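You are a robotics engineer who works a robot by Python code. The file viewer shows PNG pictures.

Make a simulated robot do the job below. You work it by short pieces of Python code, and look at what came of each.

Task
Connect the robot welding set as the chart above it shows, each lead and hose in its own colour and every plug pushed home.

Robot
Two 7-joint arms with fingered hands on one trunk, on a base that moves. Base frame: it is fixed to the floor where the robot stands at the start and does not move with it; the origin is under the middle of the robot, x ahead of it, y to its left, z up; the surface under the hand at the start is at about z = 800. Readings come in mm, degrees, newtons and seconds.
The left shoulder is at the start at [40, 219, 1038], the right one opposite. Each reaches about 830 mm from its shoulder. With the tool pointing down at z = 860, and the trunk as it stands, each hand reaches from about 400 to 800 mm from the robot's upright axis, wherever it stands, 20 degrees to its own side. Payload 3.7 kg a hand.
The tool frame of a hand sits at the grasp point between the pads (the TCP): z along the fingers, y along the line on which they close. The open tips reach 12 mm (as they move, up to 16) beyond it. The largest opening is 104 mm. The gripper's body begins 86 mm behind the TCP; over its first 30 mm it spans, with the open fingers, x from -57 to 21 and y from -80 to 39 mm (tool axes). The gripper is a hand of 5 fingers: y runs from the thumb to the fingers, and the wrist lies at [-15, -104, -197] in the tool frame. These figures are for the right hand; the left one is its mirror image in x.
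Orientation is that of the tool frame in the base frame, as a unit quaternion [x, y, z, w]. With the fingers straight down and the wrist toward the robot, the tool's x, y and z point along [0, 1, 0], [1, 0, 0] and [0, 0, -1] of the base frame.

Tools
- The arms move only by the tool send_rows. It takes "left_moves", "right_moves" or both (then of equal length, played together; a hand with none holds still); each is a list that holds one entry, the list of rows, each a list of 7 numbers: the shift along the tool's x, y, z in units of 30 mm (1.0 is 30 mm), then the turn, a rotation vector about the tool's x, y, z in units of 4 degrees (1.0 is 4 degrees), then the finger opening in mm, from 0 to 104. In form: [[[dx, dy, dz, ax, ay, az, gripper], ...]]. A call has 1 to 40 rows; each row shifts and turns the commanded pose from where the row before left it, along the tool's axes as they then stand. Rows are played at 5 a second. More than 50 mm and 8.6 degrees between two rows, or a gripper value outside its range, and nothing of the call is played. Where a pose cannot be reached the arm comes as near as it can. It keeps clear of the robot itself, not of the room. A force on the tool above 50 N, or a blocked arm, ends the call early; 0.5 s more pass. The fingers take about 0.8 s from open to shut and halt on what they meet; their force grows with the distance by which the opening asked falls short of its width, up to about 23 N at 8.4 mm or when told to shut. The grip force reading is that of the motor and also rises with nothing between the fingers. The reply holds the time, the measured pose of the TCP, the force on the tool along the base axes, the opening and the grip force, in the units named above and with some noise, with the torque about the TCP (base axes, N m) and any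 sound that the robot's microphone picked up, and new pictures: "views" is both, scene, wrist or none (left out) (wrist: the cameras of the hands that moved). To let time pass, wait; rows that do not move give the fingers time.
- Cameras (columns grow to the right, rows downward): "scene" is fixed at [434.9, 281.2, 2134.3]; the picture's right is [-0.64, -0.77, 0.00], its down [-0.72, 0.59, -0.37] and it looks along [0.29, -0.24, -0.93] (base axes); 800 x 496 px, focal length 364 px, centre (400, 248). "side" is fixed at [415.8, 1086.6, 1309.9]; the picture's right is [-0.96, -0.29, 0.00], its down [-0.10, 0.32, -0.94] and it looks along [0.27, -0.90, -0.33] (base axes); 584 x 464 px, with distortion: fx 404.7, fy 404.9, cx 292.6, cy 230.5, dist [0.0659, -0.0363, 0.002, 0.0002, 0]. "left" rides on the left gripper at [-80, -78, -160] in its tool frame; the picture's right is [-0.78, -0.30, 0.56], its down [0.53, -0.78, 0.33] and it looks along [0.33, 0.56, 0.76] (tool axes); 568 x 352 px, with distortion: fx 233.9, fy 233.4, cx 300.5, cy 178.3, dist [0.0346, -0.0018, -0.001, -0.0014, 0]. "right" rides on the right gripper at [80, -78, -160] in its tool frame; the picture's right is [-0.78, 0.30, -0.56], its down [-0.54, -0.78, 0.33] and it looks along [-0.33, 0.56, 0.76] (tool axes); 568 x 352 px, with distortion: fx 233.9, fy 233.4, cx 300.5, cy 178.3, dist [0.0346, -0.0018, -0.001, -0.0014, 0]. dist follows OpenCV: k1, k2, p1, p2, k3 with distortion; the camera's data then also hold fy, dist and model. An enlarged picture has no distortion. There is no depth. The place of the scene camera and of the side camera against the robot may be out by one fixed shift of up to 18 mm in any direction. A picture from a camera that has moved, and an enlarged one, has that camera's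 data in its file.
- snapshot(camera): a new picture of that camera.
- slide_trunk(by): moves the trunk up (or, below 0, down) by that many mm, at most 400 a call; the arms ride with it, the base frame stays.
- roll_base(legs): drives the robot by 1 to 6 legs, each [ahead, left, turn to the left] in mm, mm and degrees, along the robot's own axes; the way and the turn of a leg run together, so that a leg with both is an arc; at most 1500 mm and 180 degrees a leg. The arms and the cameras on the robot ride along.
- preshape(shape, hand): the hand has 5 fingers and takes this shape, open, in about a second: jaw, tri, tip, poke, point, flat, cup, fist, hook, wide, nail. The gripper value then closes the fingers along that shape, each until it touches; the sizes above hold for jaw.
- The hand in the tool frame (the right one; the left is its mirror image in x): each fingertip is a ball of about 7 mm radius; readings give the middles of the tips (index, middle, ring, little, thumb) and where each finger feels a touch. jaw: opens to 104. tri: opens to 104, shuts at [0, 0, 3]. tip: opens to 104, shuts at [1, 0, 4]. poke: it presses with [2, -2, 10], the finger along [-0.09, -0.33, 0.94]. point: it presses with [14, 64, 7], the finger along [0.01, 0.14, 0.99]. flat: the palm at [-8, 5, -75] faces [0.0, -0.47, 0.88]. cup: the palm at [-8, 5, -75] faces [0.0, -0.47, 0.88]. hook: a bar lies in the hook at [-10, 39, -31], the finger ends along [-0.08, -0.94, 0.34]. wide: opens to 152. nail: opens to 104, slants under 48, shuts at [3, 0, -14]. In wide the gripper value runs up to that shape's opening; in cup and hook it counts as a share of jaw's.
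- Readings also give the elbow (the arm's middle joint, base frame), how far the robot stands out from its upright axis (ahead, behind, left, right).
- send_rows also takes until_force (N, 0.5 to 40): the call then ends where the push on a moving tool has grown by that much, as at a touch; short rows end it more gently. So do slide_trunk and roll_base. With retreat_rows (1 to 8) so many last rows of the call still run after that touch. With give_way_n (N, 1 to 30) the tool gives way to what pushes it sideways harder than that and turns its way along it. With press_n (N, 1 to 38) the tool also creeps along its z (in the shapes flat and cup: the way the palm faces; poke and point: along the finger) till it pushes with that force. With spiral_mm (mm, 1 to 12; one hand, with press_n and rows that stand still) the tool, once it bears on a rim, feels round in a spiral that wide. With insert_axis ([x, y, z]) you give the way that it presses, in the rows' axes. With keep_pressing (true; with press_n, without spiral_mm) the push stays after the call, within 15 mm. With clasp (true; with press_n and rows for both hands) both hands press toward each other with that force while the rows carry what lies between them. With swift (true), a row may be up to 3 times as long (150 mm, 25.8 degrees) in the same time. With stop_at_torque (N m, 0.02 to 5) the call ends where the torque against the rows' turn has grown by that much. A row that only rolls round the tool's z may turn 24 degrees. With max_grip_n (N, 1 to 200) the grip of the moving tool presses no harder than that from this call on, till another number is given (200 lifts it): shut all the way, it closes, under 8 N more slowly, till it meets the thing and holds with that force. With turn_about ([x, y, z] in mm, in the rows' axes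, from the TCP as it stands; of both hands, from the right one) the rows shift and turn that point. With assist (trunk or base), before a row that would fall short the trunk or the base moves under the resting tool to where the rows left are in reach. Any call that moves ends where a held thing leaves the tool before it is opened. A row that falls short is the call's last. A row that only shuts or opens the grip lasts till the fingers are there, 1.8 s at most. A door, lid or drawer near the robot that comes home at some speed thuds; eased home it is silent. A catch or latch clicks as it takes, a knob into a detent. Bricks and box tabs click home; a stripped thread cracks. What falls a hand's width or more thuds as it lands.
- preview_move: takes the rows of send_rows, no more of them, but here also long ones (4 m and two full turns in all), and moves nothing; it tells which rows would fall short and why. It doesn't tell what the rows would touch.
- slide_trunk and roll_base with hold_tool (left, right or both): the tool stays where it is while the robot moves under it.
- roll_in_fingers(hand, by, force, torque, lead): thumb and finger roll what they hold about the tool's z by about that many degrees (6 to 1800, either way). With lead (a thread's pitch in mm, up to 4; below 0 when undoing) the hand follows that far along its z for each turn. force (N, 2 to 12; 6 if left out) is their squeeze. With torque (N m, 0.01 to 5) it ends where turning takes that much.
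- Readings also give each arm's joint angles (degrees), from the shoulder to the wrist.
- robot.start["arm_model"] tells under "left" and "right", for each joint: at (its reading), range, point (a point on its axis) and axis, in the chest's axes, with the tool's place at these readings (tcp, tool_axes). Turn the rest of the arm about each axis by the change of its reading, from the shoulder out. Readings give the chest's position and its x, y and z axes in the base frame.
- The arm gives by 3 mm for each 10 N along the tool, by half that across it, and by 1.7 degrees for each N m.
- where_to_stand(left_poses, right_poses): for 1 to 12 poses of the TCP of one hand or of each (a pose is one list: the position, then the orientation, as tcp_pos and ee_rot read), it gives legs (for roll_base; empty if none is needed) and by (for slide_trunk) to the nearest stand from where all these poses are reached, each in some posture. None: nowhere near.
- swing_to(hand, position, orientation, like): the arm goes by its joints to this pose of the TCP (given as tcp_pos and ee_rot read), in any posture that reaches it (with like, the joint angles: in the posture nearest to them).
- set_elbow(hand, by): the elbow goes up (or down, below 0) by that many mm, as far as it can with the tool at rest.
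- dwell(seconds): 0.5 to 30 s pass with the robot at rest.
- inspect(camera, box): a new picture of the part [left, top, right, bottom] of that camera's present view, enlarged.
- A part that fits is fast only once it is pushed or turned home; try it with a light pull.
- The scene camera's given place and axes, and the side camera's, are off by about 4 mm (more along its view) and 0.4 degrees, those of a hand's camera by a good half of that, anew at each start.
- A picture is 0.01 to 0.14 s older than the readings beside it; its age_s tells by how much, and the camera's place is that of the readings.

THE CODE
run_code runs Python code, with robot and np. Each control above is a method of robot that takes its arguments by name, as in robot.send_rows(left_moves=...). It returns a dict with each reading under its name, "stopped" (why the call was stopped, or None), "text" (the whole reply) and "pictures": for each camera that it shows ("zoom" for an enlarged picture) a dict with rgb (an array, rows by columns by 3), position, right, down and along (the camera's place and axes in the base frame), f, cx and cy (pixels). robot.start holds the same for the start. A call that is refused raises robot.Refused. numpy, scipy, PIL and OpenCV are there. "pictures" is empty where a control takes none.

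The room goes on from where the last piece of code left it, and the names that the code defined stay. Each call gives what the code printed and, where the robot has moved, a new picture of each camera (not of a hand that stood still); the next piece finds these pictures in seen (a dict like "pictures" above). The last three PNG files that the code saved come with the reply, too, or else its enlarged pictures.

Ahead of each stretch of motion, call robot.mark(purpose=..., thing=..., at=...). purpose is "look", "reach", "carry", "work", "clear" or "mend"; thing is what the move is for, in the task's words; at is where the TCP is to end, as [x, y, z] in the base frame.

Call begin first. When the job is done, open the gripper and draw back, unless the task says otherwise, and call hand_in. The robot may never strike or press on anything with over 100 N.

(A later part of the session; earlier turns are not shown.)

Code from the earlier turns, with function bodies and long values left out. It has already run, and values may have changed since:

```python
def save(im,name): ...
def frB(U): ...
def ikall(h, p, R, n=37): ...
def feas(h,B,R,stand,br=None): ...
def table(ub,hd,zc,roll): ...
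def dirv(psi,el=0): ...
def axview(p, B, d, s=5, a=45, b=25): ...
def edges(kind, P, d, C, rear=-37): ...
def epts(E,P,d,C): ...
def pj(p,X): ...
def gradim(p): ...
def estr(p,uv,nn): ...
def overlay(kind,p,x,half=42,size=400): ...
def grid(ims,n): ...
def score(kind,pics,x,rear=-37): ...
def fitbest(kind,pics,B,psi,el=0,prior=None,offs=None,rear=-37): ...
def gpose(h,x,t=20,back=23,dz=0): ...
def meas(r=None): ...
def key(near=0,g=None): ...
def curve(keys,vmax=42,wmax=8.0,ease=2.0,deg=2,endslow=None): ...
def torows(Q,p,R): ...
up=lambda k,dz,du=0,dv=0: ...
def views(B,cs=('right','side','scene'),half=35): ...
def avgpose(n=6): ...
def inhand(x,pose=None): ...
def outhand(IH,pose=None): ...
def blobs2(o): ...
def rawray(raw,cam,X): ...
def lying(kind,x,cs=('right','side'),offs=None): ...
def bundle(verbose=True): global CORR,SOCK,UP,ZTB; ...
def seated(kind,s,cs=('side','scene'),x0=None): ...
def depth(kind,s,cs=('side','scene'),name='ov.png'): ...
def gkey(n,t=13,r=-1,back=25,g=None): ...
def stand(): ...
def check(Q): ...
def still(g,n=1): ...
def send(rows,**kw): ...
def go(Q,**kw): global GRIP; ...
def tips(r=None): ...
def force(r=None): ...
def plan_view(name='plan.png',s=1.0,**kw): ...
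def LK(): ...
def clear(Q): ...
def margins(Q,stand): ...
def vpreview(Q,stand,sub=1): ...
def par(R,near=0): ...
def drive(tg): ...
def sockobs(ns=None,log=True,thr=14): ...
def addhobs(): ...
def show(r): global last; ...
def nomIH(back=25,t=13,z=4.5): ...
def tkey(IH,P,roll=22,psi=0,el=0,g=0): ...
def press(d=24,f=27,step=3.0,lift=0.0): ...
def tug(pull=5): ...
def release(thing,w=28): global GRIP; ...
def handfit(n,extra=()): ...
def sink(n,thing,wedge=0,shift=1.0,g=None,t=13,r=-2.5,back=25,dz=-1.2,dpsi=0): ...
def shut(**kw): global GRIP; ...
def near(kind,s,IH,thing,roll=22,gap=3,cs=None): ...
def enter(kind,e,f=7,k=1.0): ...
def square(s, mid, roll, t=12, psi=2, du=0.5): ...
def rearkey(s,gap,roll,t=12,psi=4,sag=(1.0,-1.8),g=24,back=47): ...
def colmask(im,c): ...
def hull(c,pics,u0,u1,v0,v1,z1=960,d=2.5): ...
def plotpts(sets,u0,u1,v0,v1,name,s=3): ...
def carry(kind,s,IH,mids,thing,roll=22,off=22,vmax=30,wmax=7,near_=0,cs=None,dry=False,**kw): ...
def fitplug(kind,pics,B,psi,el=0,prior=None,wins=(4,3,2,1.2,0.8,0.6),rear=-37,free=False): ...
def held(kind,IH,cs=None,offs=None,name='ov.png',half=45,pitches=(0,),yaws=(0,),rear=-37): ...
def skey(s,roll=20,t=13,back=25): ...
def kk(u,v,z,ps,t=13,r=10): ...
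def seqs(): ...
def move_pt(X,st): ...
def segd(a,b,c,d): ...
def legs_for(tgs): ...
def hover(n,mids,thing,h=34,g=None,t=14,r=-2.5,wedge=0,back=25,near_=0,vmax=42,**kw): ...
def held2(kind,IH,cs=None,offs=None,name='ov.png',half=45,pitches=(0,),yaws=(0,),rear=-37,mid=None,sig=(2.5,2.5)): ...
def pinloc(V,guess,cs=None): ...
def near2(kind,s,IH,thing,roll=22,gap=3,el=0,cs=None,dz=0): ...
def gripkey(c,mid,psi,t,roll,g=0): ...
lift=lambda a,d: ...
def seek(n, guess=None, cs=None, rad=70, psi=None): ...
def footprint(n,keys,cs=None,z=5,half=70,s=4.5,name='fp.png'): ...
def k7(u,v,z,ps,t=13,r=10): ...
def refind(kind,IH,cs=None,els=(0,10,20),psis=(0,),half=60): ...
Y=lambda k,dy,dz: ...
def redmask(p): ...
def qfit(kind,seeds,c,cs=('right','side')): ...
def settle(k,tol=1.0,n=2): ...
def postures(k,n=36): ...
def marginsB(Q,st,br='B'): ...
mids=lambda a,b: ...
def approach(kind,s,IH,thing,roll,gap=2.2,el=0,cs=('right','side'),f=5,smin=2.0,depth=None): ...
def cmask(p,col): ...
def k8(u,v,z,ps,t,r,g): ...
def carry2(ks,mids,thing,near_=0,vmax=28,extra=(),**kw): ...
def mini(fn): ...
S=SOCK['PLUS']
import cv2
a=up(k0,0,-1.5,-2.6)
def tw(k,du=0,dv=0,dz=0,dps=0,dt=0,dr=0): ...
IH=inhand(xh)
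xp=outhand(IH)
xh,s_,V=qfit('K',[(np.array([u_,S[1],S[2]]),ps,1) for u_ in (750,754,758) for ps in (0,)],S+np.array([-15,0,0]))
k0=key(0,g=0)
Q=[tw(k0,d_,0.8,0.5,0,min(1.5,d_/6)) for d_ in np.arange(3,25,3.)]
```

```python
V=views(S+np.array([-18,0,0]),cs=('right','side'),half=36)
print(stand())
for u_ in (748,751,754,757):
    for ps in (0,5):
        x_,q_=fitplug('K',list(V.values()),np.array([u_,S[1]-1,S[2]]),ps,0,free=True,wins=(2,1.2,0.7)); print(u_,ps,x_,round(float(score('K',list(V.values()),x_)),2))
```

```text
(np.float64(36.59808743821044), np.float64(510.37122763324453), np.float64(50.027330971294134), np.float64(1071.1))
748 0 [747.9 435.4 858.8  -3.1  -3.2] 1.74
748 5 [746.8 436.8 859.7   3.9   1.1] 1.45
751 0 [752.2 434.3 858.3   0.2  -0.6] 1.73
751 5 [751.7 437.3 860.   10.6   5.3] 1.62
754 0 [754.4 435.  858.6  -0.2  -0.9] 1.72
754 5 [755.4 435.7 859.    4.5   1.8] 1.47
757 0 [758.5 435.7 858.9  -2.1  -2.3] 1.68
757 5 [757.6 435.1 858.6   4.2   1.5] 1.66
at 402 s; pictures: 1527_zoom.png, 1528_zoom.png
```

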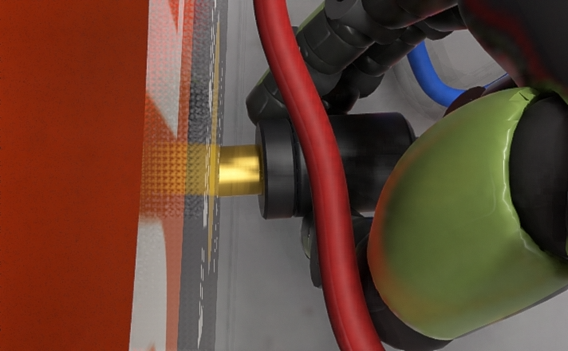

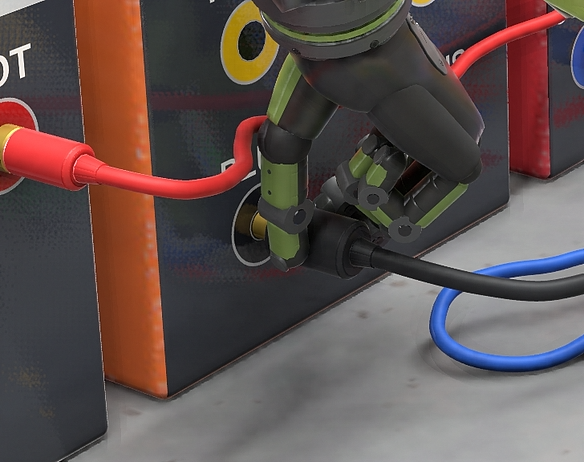

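```python
k0=key(0,g=0)
kr=rearkey('PLUS',11.0,20,t=22,psi=-2,sag=(-1.0,-1.5),g=40,back=47); print(kr,clear([kr]),clear([up(kr,0,13)]))
robot.mark(purpose='mend',thing='black lead plug in PLUS',at=frB(kr[:3]).tolist())
a=tw(k0,-2,-1.5); b=a.copy(); b[6]=30; b2=tw(b,-2,0.5,0,2); b2[6]=42
go([tw(k0,1,0),a,b,b2]+list(curve([b2,kr],vmax=12,wmax=5,ease=1))); tips()
V=views(S+np.array([-28,0,0]),cs=('right','side'),half=40)
best=None
for u_ in (748,751,754,757):
    x_,q_=fitplug('K',list(V.values()),np.array([u_,S[1]-1,S[2]]),2,2,free=True,wins=(3,2,1.2,0.7)); s_=float(score('K',list(V.values()),x_)); print(u_,x_,round(s_,2))
    if best is None or s_>best[1]: best=(x_,s_)
save(grid([overlay('K',V[c_],best[0],half=50,size=500) for c_ in V],2),'ov.png')
```

```text
[705.9 435.2 861.1  -2.   22.   20.   40. ] (26.4, 0, 0) (15.0, 0, 0)
t 404.7 stopped: None | tcp [718.  440.3 860.7] [-1.1 23.1 20.3] | F [-0.9 -0.4 -0.7] | w 40.5 g 0.1 | q [-13. 112.  -8. 106. -98.  75.  -6.]
tips z [850.7 844.2 868.3] tool [[8.9, 27.8, 4.2], [-8.9, 27.9, 4.1], [-1.8, -31.9, 3.3]]
748 [748.4 434.3 858.7  -2.9  -3.6] 1.49
751 [749.8 432.9 857.8  -2.4  -3.4] 1.35
754 [756.6 435.6 859.   -1.2  -0.9] 1.51
757 [757.4 435.2 858.6  -2.7  -2.1] 1.58
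at 405 s; pictures: scene, right, left, side, ov.png
```

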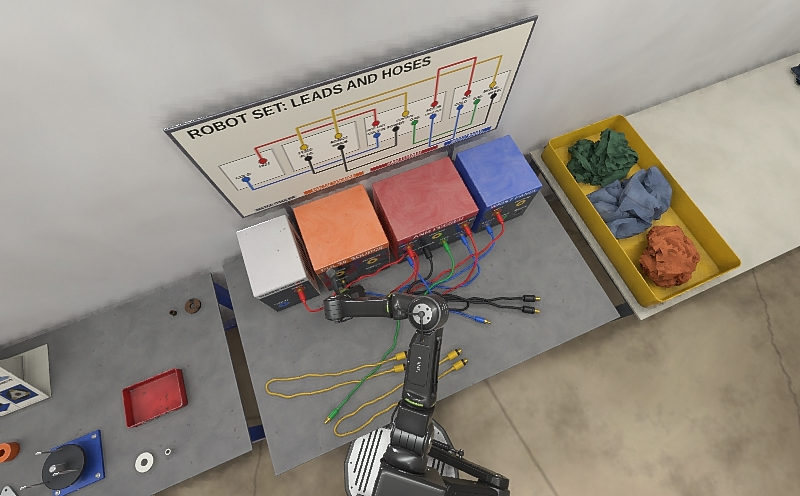

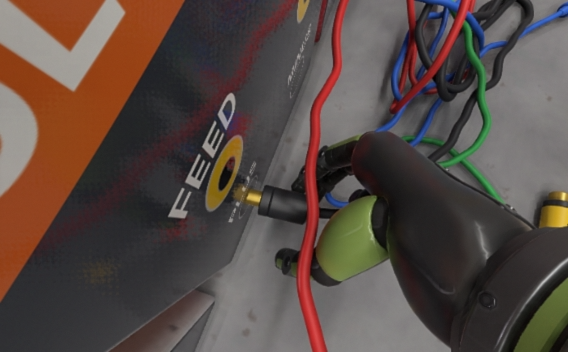

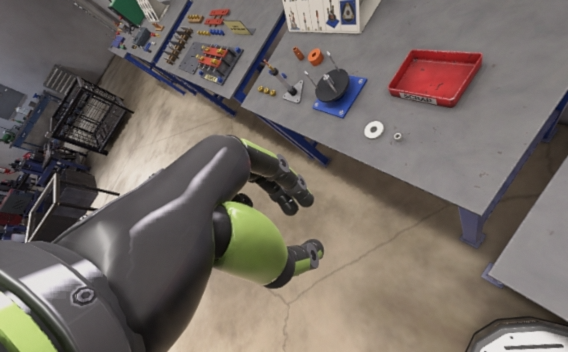

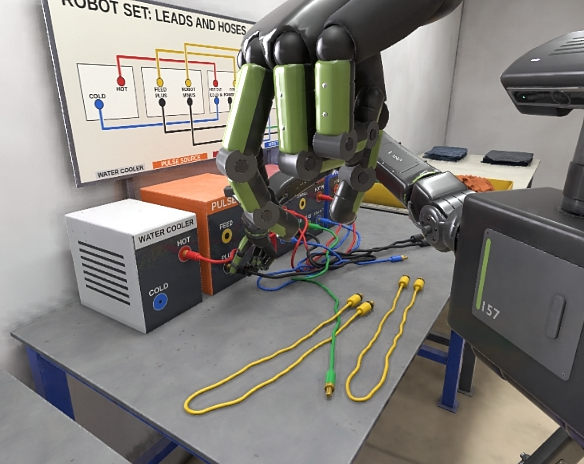

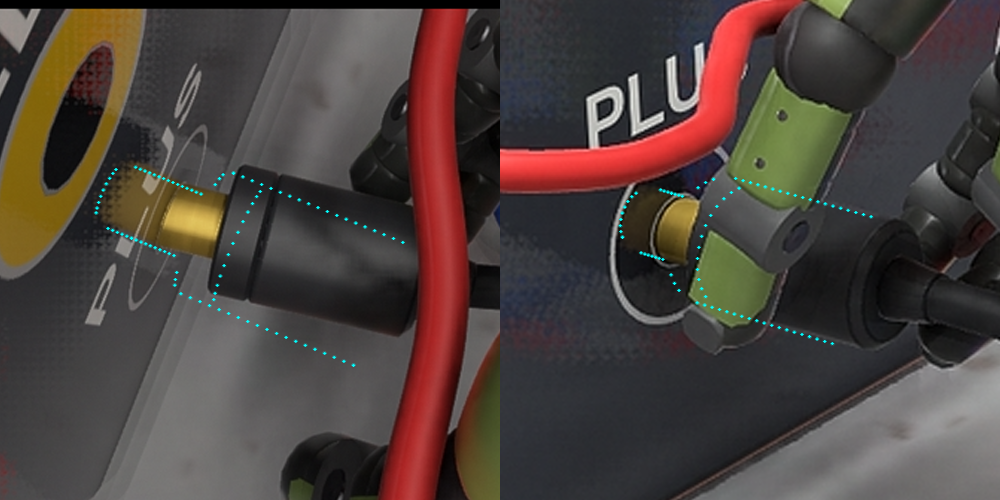

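```python
best=None
for u_ in (750,752,754):
  for ps in (7,11):
    x_,q_=fitplug('K',list(V.values()),np.array([u_,S[1]-1.5,S[2]]),ps,1,free=True,wins=(1.5,1.0,0.7)); s_=float(score('K',list(V.values()),x_)); print(u_,ps,x_,round(s_,2))
    if best is None or s_>best[1]: best=(x_,s_)
save(grid([overlay('K',V[c_],best[0],half=50,size=500) for c_ in V],2),'ov.png')
```

```text
750 7 [749.2 436.2 859.8   6.5   1.8] 1.23
750 11 [750.5 436.  859.6  12.8   5.2] 1.33
752 7 [752.3 435.9 859.4   7.1   2.3] 1.4
752 11 [753.6 436.4 859.7  12.5   5.2] 1.57
754 7 [754.4 436.4 859.7   7.1   2.5] 1.52
754 11 [754.4 435.8 859.4  12.3   5.2] 1.64
at 405 s; pictures: ov.png
```

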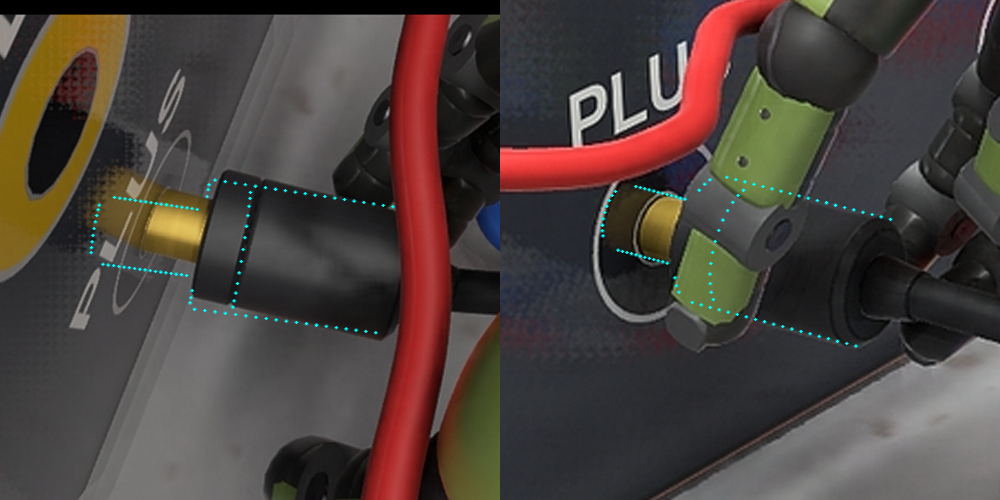

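```python
kr=rearkey('PLUS',11.5,20,t=22,psi=-2,sag=(-0.5,-1.2),g=34,back=47); print(kr)
k0=key(0,g=40)
go(list(curve([k0,kr],vmax=8,wmax=5,ease=1))+[kr]); print(key(0))
settle(kr)
robot.mark(purpose='work',thing='black lead plug into PLUS',at=frB(up(kr,0,12)[:3]).tolist())
shut(max_grip_n=200)
V=views(S+np.array([-28,0,0]),cs=('right','side'),half=40)
```

```text
[705.4 435.7 861.4  -2.   22.   20.   34. ]
t 406.1 stopped: None | tcp [705.3 434.2 862.8] [-1.8 22.4 20.1] | F [ 0.3 -0.2 -0.6] | w 34.5 g 0.0 | q [ -9. 113. -11. 108. -98.  76.  -4.]
[705.3 434.2 862.8  -1.8  22.4  20.1  34. ]
t 406.7 stopped: None | tcp [706.  436.2 861.2] [-2.1 21.6 19.8] | F [-0.2 -0.4 -0.1] | w 34.4 g 0.0 | q [-10. 113. -10. 108. -97.  76.  -5.]
t 409.0 stopped: None | tcp [705.6 435.7 861.2] [-2.1 21.7 19.7] | F [-2.3 -1.3  0.1] | w 13.5 g 22.7 | q [-10. 113. -10. 108. -97.  76.  -5.]
   > right_mean force: [-1.26, -0.54, 0.01]
   > right_touch: [[9.1, 16.9, 5.0], -, -, -, [1.0, 0.1, 2.2]]
tips z [853.3 850.4 860.8] tool [[7.4, 21.6, 3.6], [-8.3, 15.7, 3.0], [-0.4, -4.7, 2.1]]
at 409 s; pictures: scene, right, side, 1538_zoom.png, 1539_zoom.png
```

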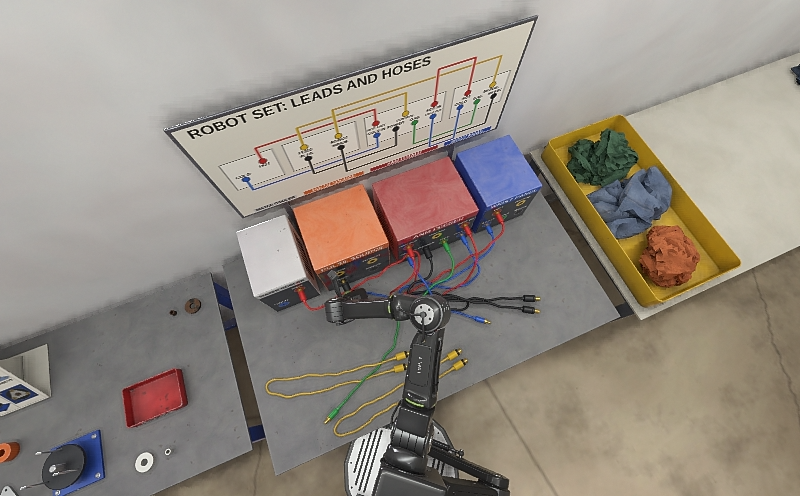

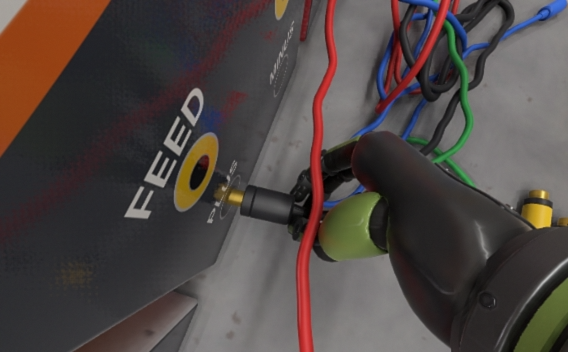

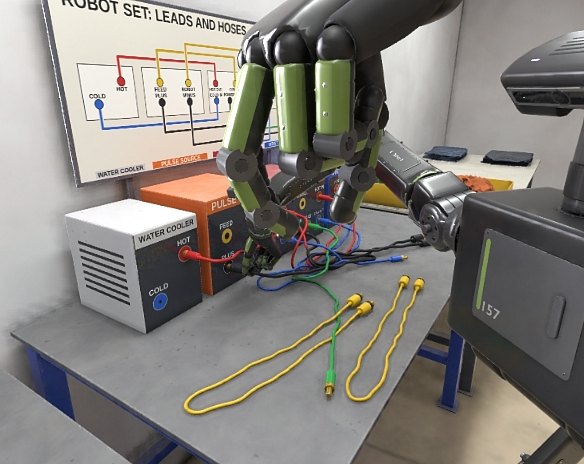

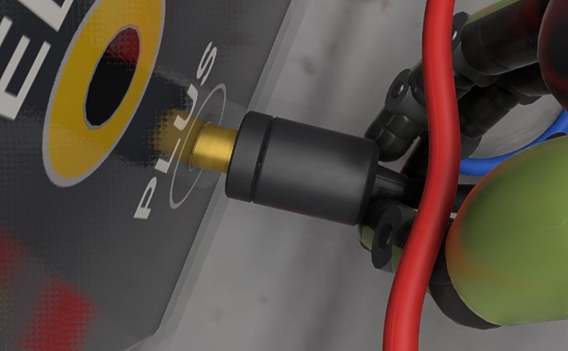

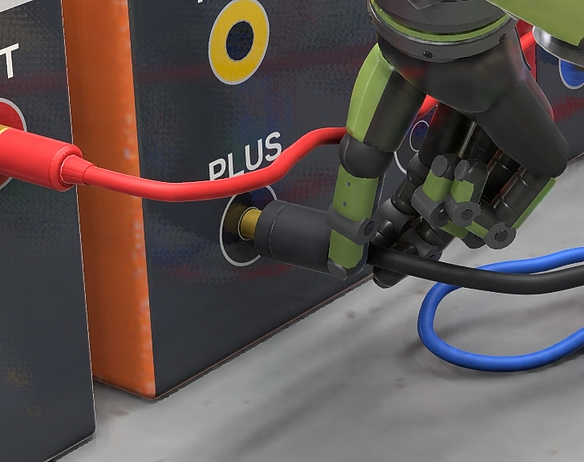

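```python
k0=key(0,g=0)
Q=[tw(k0,0.5,2.5,0.7),tw(k0,1.5,5,1.4)]+[tw(k0,d_,5.3,1.7) for d_ in np.arange(4,29,3.)]
go(Q,until_force=30); tips()
V=views(S+np.array([-28,0,0]),cs=('right','side'),half=40)
```

```text
t 411.6 stopped: None | tcp [717.4 441.5 862.7] [-3.  20.5 19.4] | F [-29.5  -1.4   0.8] | w 14.9 g 23.0 | q [-18. 113.  -3. 102. -95.  76.  -8.]
   > right_touch: [[7.3, 19.9, 3.9], [-6.4, 12.1, 1.6], -, -, [-4.1, 1.1, 0.1]]
tips z [854.5 851.3 860.8] tool [[8.4, 23.0, 3.8], [-9.6, 16.9, 2.9], [-5.5, -2.7, 1.1]]
at 412 s; pictures: scene, right, left, side, 1543_zoom.png, 1544_zoom.png
```

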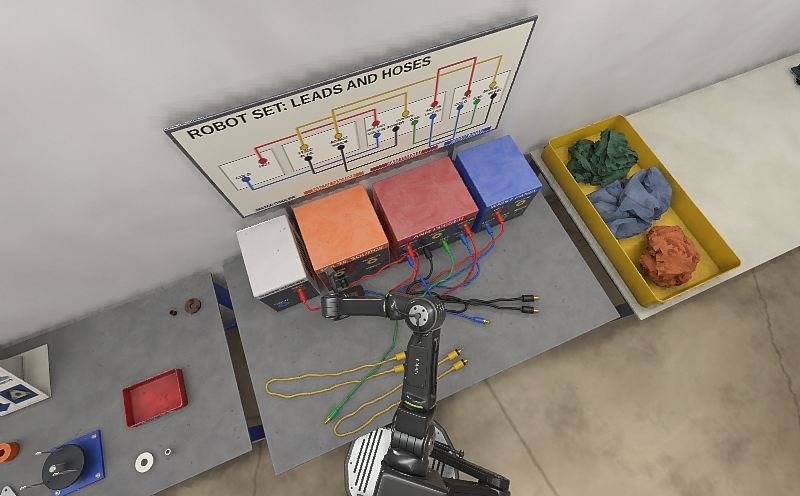

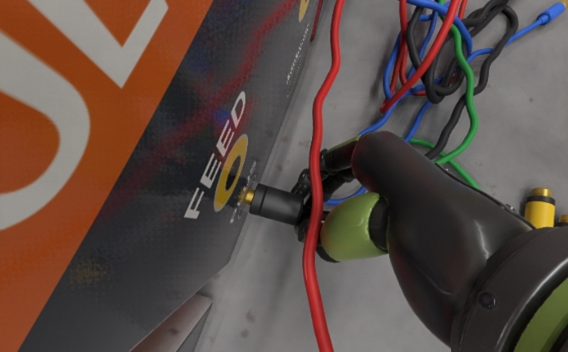

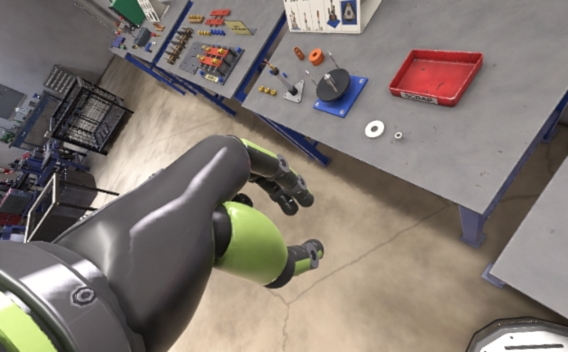

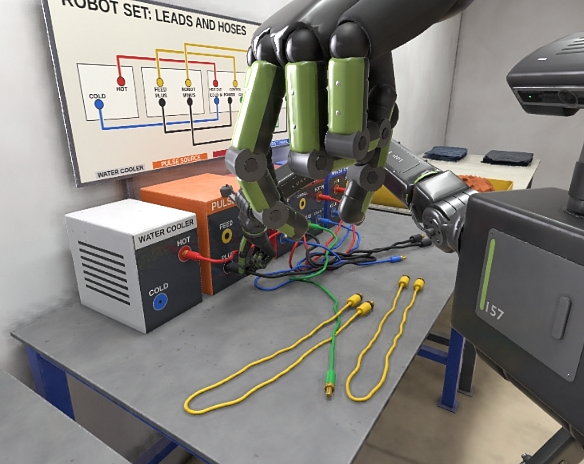

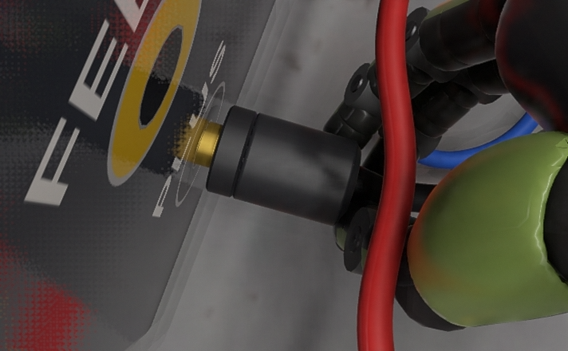

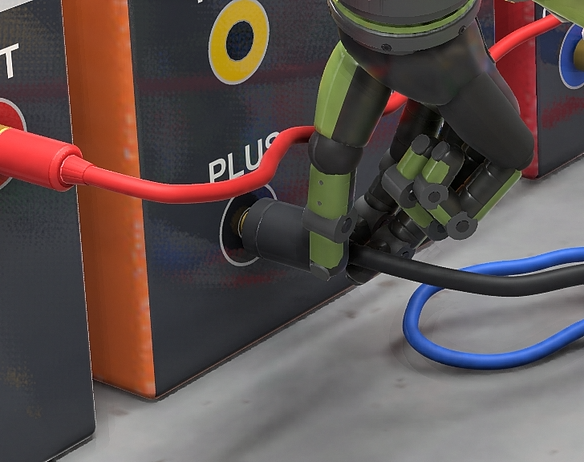

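```python
res=[]
for u_ in (756,758,760):
  for ps in (-1,3,7):
   for el in (-2,3):
    x_,q_=fitplug('K',list(V.values()),np.array([u_,S[1]-0.8,S[2]]),ps,el,free=True,wins=(2.0,1.2,0.7)); s_=float(score('K',list(V.values()),x_)); res.append((s_,x_))
res.sort(key=lambda t:-t[0])
for s_,x_ in res[:6]: print(round(s_,2),x_)
save(grid([overlay('K',V[c_],res[0][1],half=45,size=600) for c_ in V],2),'ov.png'); print(S)
```

```text
1.93 [758.1 434.9 858.7   2.7   1.3]
1.91 [758.1 434.9 858.6   2.7   0.6]
1.91 [758.7 434.8 858.3   2.3  -0.9]
1.89 [757.2 434.5 858.3   2.6   0.3]
1.78 [758.6 435.1 858.8   2.   -5.4]
1.75 [756.6 435.1 858.8   2.6   1.2]
[765.2 437.3 859.5]
at 412 s; pictures: ov.png
```

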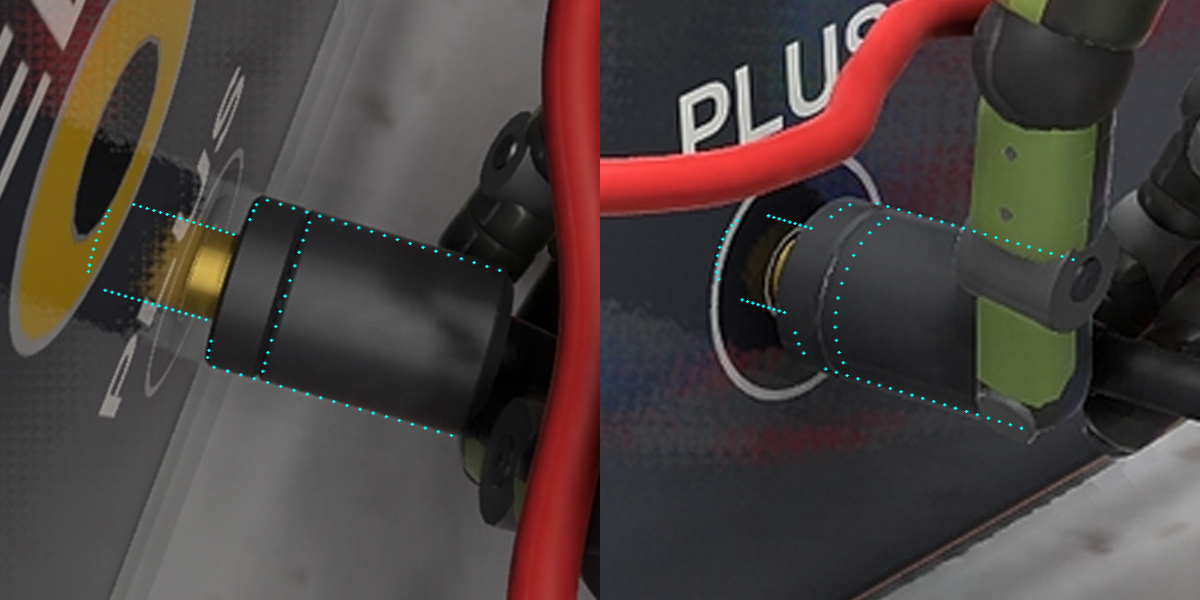

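```python
k0=key(0,g=0)
Q=[tw(k0,0.3,1.5,0.2),tw(k0,0.6,3,0.4),tw(k0,2,3.5,0.4),tw(k0,4,3.5,0.4),tw(k0,6,3.5,0.4),tw(k0,6,3.5,0.4)]
go(Q,until_force=9); tips()
V=views(S+np.array([-28,0,0]),cs=('right','side'),half=40)
```

```text
t 413.3 stopped: stopped in row 6 (right hand): the force on the tool changed by as much as was asked; the commanded pose now lies on the row's line, as far along as the tool got | tcp [722.8 441.9 861.2] [-3.8 20.1 19.1] | F [-10.   -1.9   1.7] | w 14.6 g 23.1 | q [-19. 114.  -2. 101. -94.  77.  -8.]
   > right_touch: [[7.9, 18.9, 3.9], [-7.4, 12.0, 0.7], -, -, [-3.9, 2.4, -0.2]]
   > heard: snap
tips z [853.  849.6 859.3] tool [[8.4, 23.0, 3.8], [-8.4, 17.4, 3.6], [-5.5, -2.7, 1.1]]
at 413 s; pictures: scene, right, left, side, 1548_zoom.png, 1549_zoom.png
```

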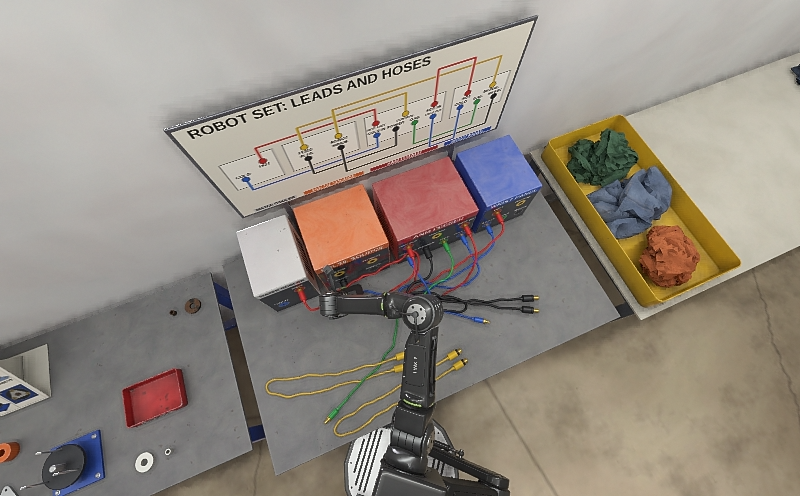

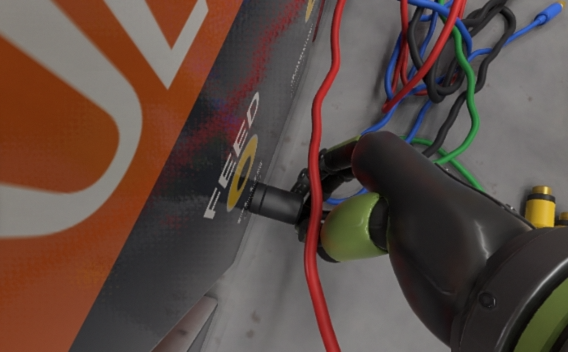

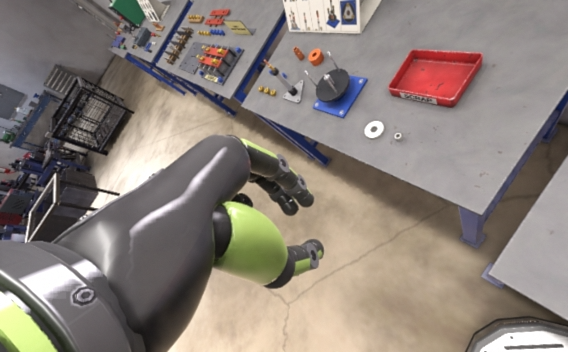

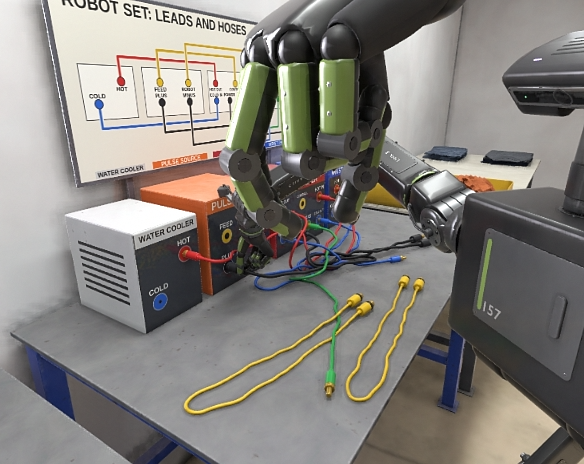

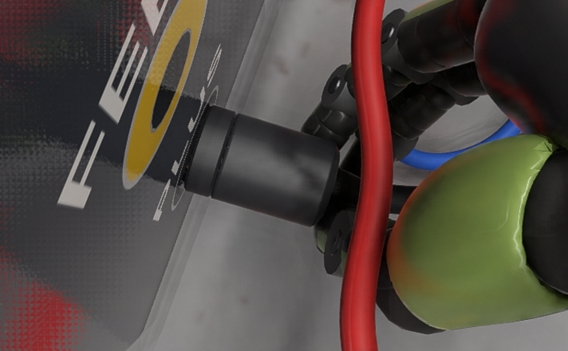

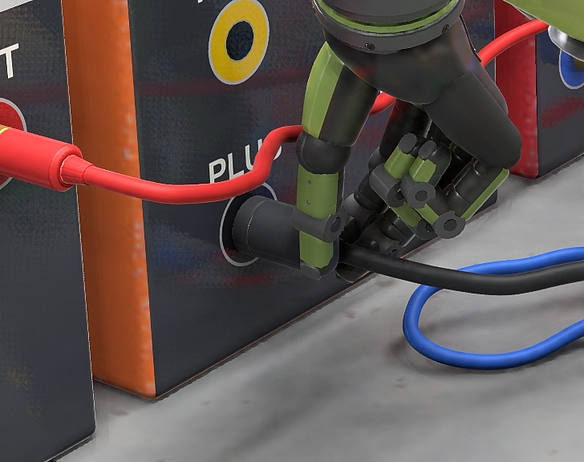

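```python
k0=key(0,g=0)
robot.mark(purpose='work',thing='black lead plug in PLUS, light pull',at=frB(tw(k0,-7)[:3]).tolist())
mini(tug)
tug(4); tips()
V=views(S+np.array([-28,0,0]),cs=('right',),half=40)
```

```text
## tug 
 force call0 0 [] unary_nega ->F, F pull + 1.6 / ->d key 0 0 ('g',) call2 ->k0 max 2 int np .ceil|self d 6 / call1 call1 call2 ->n 
 go range 1 n 1 + call2 get_iter i swap blist0 swap get_iter for_iter ->i up k0 0 d unary_nega i * n / call3 list_appen jump_backw end_for pop_top swap ->i call1 ->r, r return_val 
 swap pop_top 
 swap ->i reraise
t 414.0 stopped: None | tcp [721.2 440.8 861.8] [-3.3 20.8 19.2] | F [ 2.2 -3.4  1.7] | w 14.5 g 23.1 | q [-18. 114.  -3. 102. -95.  77.  -7.]
   > right_touch: [[7.9, 18.6, 4.4], [-6.4, 12.1, 1.3], -, -, [-4.7, 2.1, -0.2]]
tips z [853.9 850.7 859.9] tool [[8.2, 22.9, 3.6], [-7.5, 16.9, 3.5], [-5.5, -2.7, 1.1]]
at 414 s; pictures: scene, side, 1553_zoom.png
```

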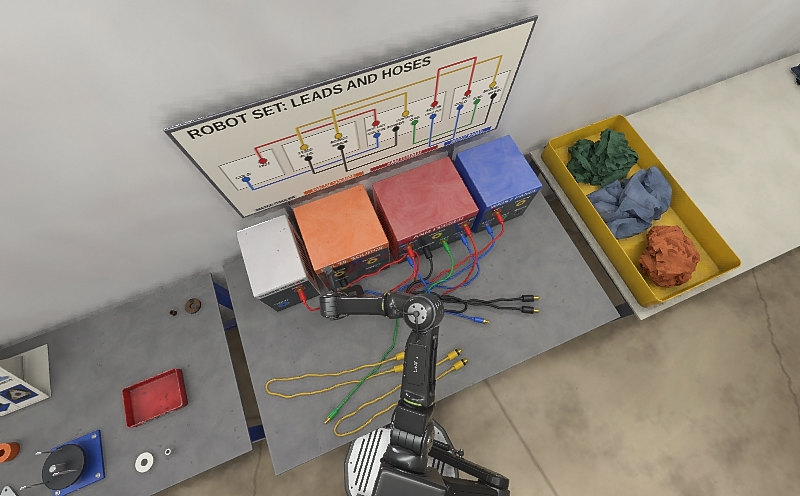

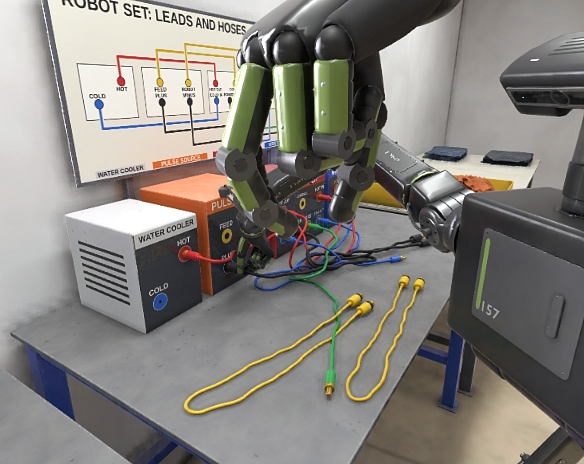

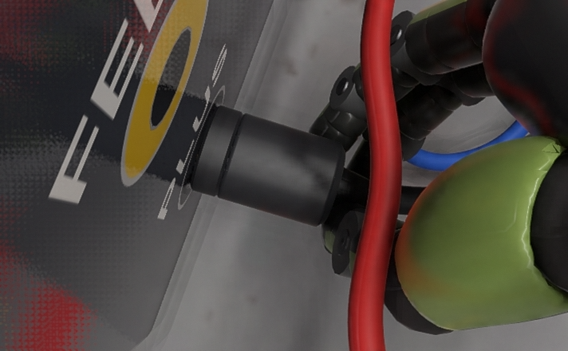

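```python
a=robot.inspect(camera='right',box=[330,0,568,190])['pictures']['zoom']['rgb']
b=robot.inspect(camera='side',box=[245,195,425,320])['pictures']['zoom']['rgb']
def gam(im,g=0.65): return (255*(im/255.)**g).astype(np.uint8)
save(cv2.resize(gam(a),None,fx=2.2,fy=2.2,interpolation=cv2.INTER_CUBIC),'a.png'); save(cv2.resize(gam(b),None,fx=2.4,fy=2.4,interpolation=cv2.INTER_CUBIC),'b.png')
plan_view('plan.png',1.3,u0=230,v0=-430,v1=830)
```

```text
at 414 s; pictures: a.png, b.png, plan.png
```

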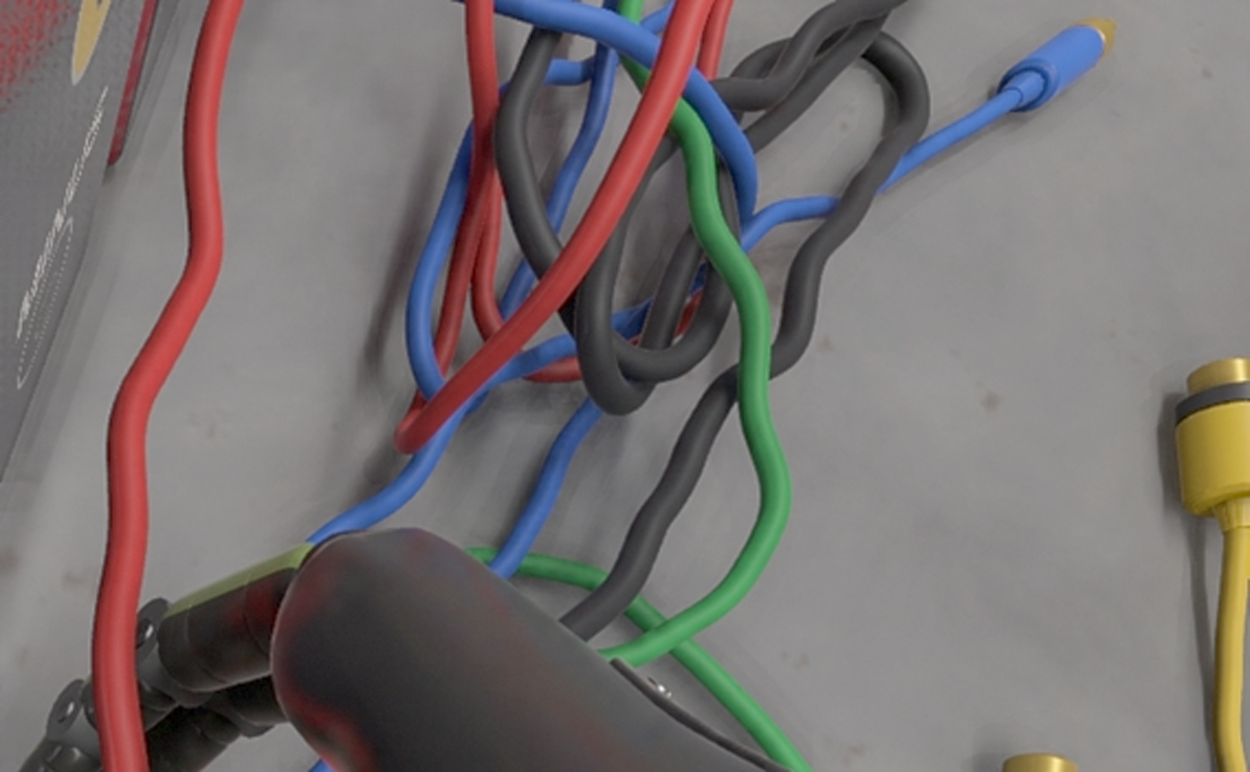

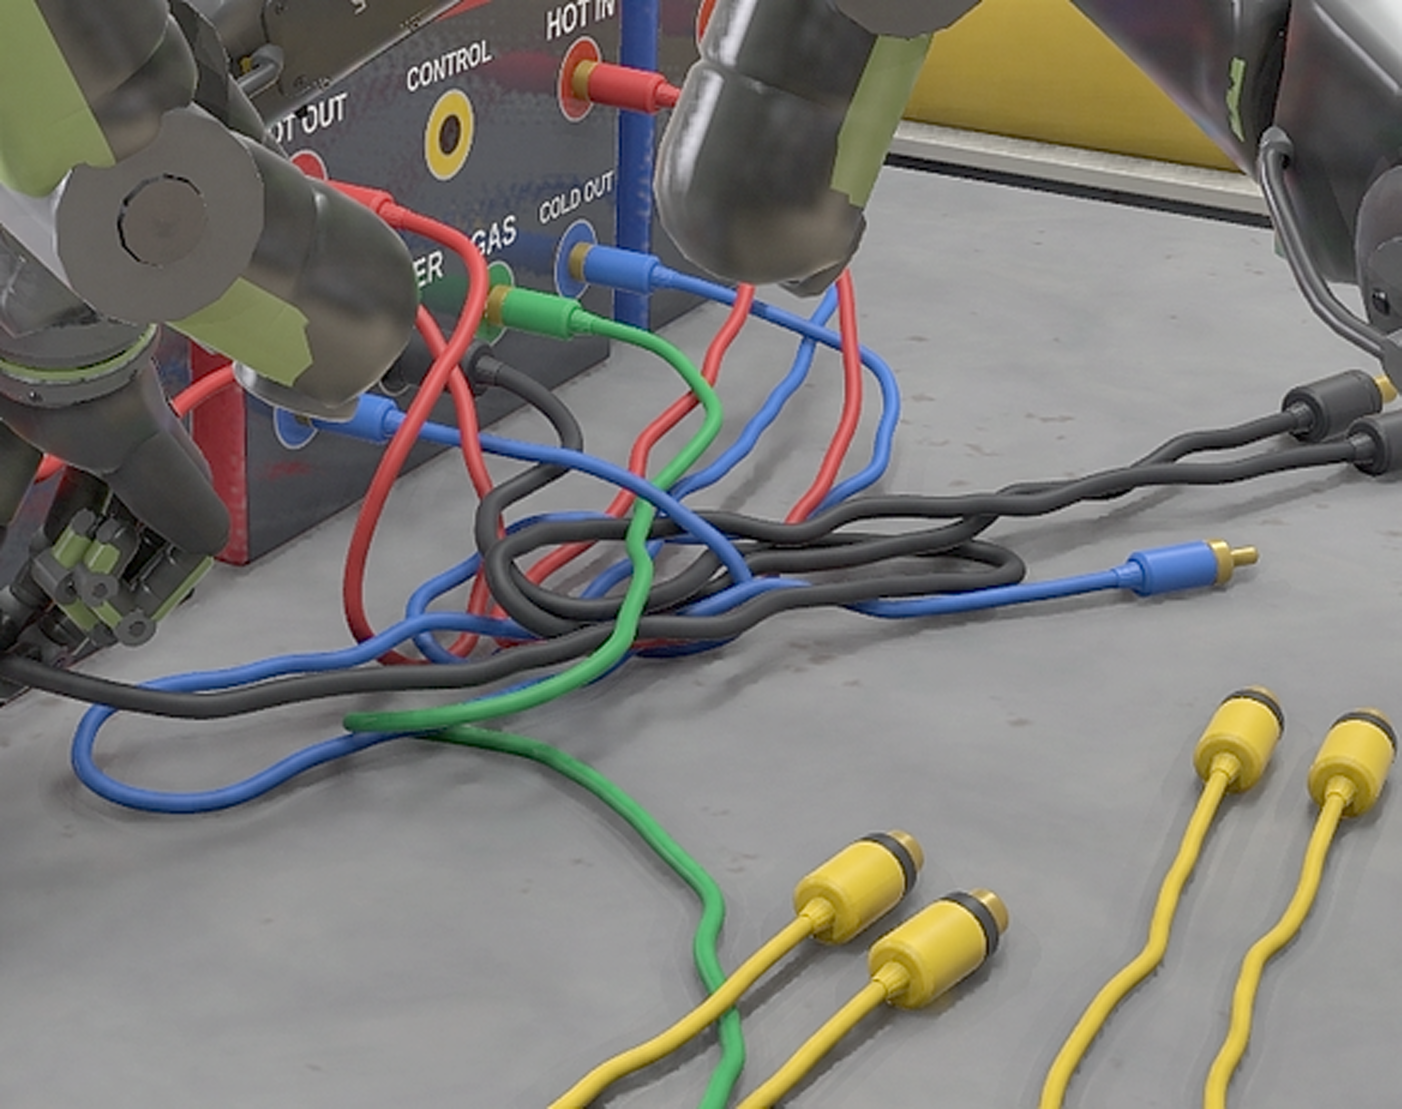

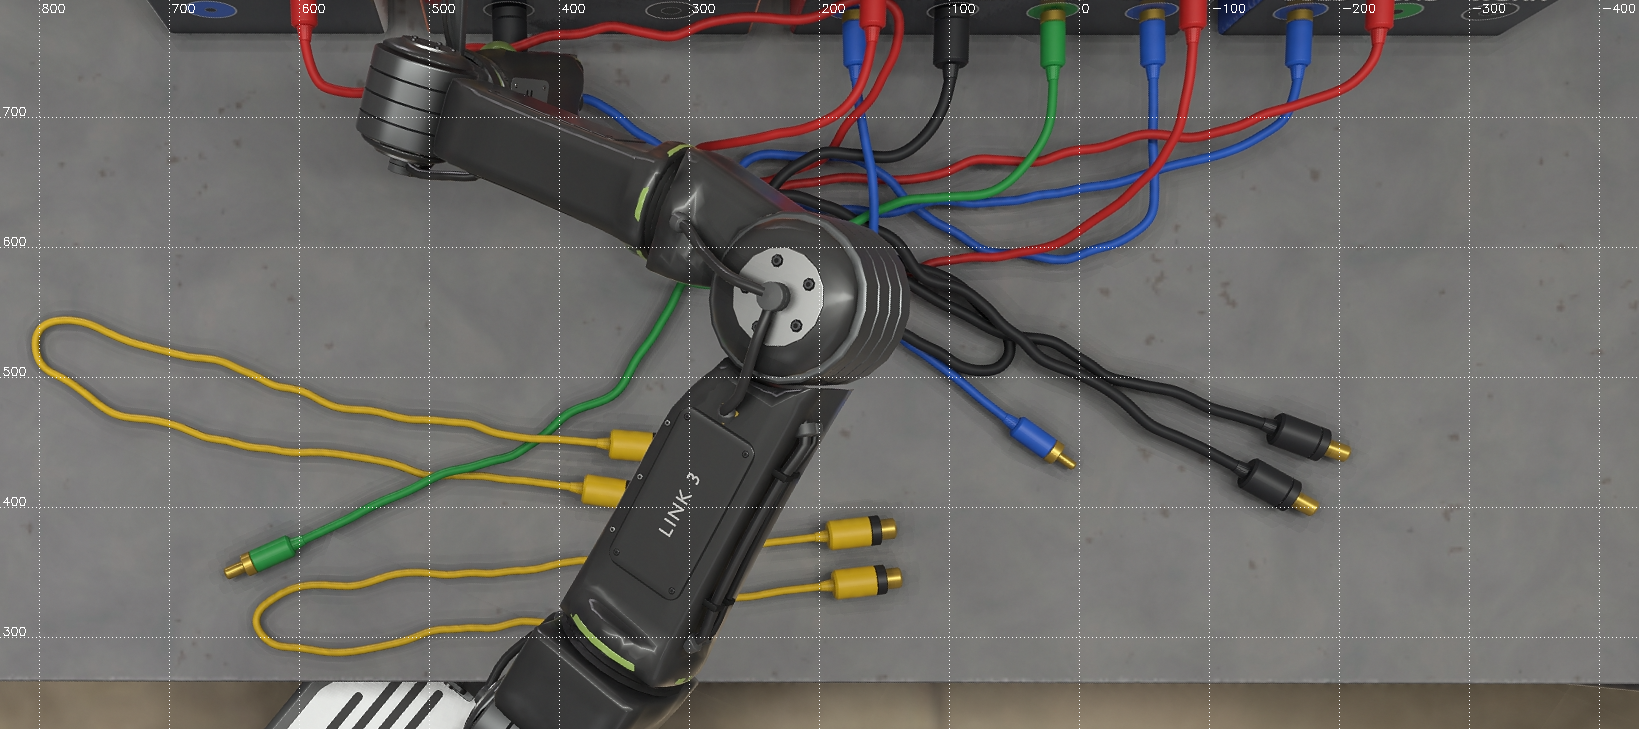

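```python
for f_ in (postures,marginsB,feas,vpreview,seek): mini(f_)
st=stand(); print(st)
path=[k8(690,438,880,-5,18,18,40),k8(600,330,950,-40,14,8,40),k8(500,130,930,-110,12,0,36),k8(455,30,850,-135,11,-2,36),k8(455,30,812,-135,11,-2,36),k8(380,-90,830,-125,11,0,0),k8(305,-240,850,-120,11,0,0),k8(330,-270,885,-70,11,0,0),k8(385,-200,915,0,11,5,0),k8(440,-50,935,50,11,5,0),k8(500,150,940,65,11,5,0),k8(560,400,920,70,11,5,0),k8(630,620,880,50,11,10,0),k8(690,680,865,10,11,12,0),k8(735,657,862,0,11,15,0)]
print('A',marginsB(path,st,'A')); print('B',marginsB(path,st,'B'))
```

```text
## postures 
 stand call0 unpack_seq ->ub, vb ->hd, zc rotm zB np .radians|self hd call1 call2 ->Rh, Rh .T np .array|self k None 3 binary_sli call1 ub, vb zc blist3 - @ ->p_ 
 sorted ikall H p_, Rh .T Rg H blist1 k 3 6 binary_sli list_exten call6 call0 @ n call4 <code object <lambda> at 0x7f4 make_funct ('key',) call2 get_iter for_iter unpack_seq ->q, el ->m 
 q 5 [] 0 compare_opbool(>) jif_true jump_backw print '   ' np .round|self q call1 np .round|self Rh, el @ ub, vb zc blist3 + call1 round m call1 call4 pop_top jump_backw 
 end_for pop_top return_con
## marginsB 
 st unpack_seq ->ub, vb ->hd, zc rotm zB np .radians|self hd call1 call2 ->Rh blist0 ->out 
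 Q get_iter for_iter ->k 
 Rh .T np .array|self k None 3 binary_sli call1 ub, vb zc blist3 - @ ->p_ ikall H p_, Rh .T Rg H blist1 k 3 6 binary_sli list_exten call6 call0 @ 24 call4 get_iter q el m swap blist0 swap get_iter for_iter unpack_seq ->q, el ->m, q 5 [] 0 compare_opbool(>) jif_true jump_backw el 2 [] zc + 930 compare_opbool(>) jif_true jump_backw br 'B' compare_opbool(==) jif_false q 1 [] 85 compare_opbool(>) jif_true jump_backw q 0 [] 30 compare_opbool(<) jif_true jump_backw jump_forwa q 0 [] 30 compare_opbool(>) jif_true jump_backw q 2 [] 0 compare_opbool(<) jif_true jump_backw m list_appen jump_backw end_for pop_top ->c ->el ->q ->m 
 out .append|self c to_bool jif_false int max c call1 call1 jump_forwa -1 call1 pop_top jump_backw 
 end_for pop_top 
 out return_val 
 swap pop_top 
 swap ->m ->el ->q reraise
## feas 
 stand unpack_seq ->ub, vb ->hd, zc rotm zB np .radians|self hd call1 call2 ->Rh, Rh .T np .array|self B call1 ub, vb zc blist3 - @ ->p ikall h, p Rh .T R @ 18 call4 ->o None ->best 
 o get_iter for_iter unpack_seq ->q, el ->m 
 Rh, el @ ub, vb zc blist3 + ->e 
 e 2 [] 900 compare_opbool(<) jif_false e 0 [] 190 compare_opbool(>) jif_false jump_backw 
 abs el 1 [] call1 200 compare_opbool(<) jif_false el 0 [] 170 compare_opbool(<) jif_false jump_backw 
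 br jif_none np .sign|self q 5 [] call1 br compare_opbool(!=) jif_false jump_backw 
 best jif_none m, best 2 [] compare_opbool(>) jif_true jump_backw q e m btuple3 ->best jump_backw 
 end_for pop_top 
 best return_val
## vpreview 
 stand unpack_seq ->ub, vb ->hd, zc toB last 'chest position' [] call1 ->c0 last 'robot x, y, heading' [] 2 [] np .degrees|self yaw call1 - ->h0 
 rotm zB np .radians|self h0, hd - call1 call2 ->Rz np .array|self Q call1 ->Q, Q list range sub 1 - len Q call1 1 - sub call3 call1 len Q call1 1 - blist1 + [] .copy|self call0 ->Q 
 Q None None bslice2 None 3 bslice2 btuple2 [] ub, vb zc blist3 - Rz .T @ c0 + Q None None bslice2 None 3 bslice2 btuple2 store_subs Q None None bslice2 3 btuple2 copy copy [] h0, hd - += swap swap store_subs 
 robot .preview_move () bmap0 H '_moves' + torows Q blist1 meas call0 list_exten call6 call0 blist1 bmap1 dict_merge call1 'text' [] .split|self '\n' call1 0 [] return_val
## seek 
 PP n [] .copy|self call0 ->x cs copy to_bool jif_true pop_top H btuple1 ->cs, n 0 [] ->k DIM k [] 0 [] ->r_ 
 guess jif_none guess x None 2 store_slic 
 psi jif_none psi x 3 store_subs 
 views x None 3 binary_sli cs, rad ('cs', 'half') call3 ->V V cs 0 [] [] ->p 
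 cv2 .cvtColor|self p 'rgb' [] cv2 .COLOR_RGB2HSV call2 ->hsv, hsv (Ellipsis, 0) [] 17 compare_op>= hsv (Ellipsis, 0) [] 29 compare_op<= & hsv (Ellipsis, 1) [] 90 compare_op> & hsv (Ellipsis, 2) [] 70 compare_op> & .astype|self np .uint8 call1 ->m 
 cv2 .morphologyEx|self m cv2 .MORPH_CLOSE np .ones|self (5, 5) np .uint8 call2 call3 ->m cv2 .connectedComponentsWithStats|s m call1 unpack_seq ->N, lab ->stt, cen p 'f' [] np .linalg .norm|self frB x None 3 binary_sli call1 p 'position' [] - call1 / ->sc_ 
 range 1 N call2 get_iter i swap blist0 swap get_iter for_iter ->i, stt i 4 btuple2 [] 40 sc_ 2 ** * compare_opbool(>) jif_true jump_backw toB onz p, cen i [] ZT r_ + 2 + call3 call1 list_appen jump_backw end_for pop_top ->c_ ->i min c_ x btuple1 <code object <lambda> at 0x7f4 make_funct set_functi ('key',) call2 ->c c None 2 binary_sli k 'RBG' contains_o jif_false 0 jump_forwa 8 dirv x 3 [] call1 None 2 binary_sli * - x None 2 store_slic 
 views x None 3 binary_sli 10 dirv x 3 [] call1 * - cs 45 ('cs', 'half') call3 ->V None ->best 
 (0, -12, 12) get_iter for_iter ->dp 
 fitbest k list V .values|self call0 call1 x None 3 binary_sli x 3 [] dp + 0 V r_ btuple2 <code object <lambda> at 0x7f4 make_funct set_functi ('prior',) call6 ->b 
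 best jif_none b 2 [] best 2 [] compare_opbool(>) jif_true jump_backw b ->best jump_backw 
 end_for pop_top 
 print n best call2 pop_top save grid V get_iter c swap blist0 swap get_iter for_iter ->c overlay k V c [] best 0 [] 70 500 ('half', 'size') call5 list_appen jump_backw end_for pop_top swap ->c len V call1 call2 'ov.png' call2 pop_top best 0 [] PP n store_subs best 0 [] return_val 
 swap pop_top 
 swap ->i reraise 
 swap pop_top 
 swap ->c reraise
(np.float64(41.08528300148671), np.float64(511.0604851880917), np.float64(50.027330971294134), np.float64(1071.7))
A [7, -1, 13, 22, 26, 17, -1, -1, 3, -1, -1, 0, 21, 20, 20]
B [32, 16, 12, 25, 28, -1, -1, -1, -1, 10, 6, 0, 18, 0, 1]
at 414 s; pictures: none, as the robot has not moved
```

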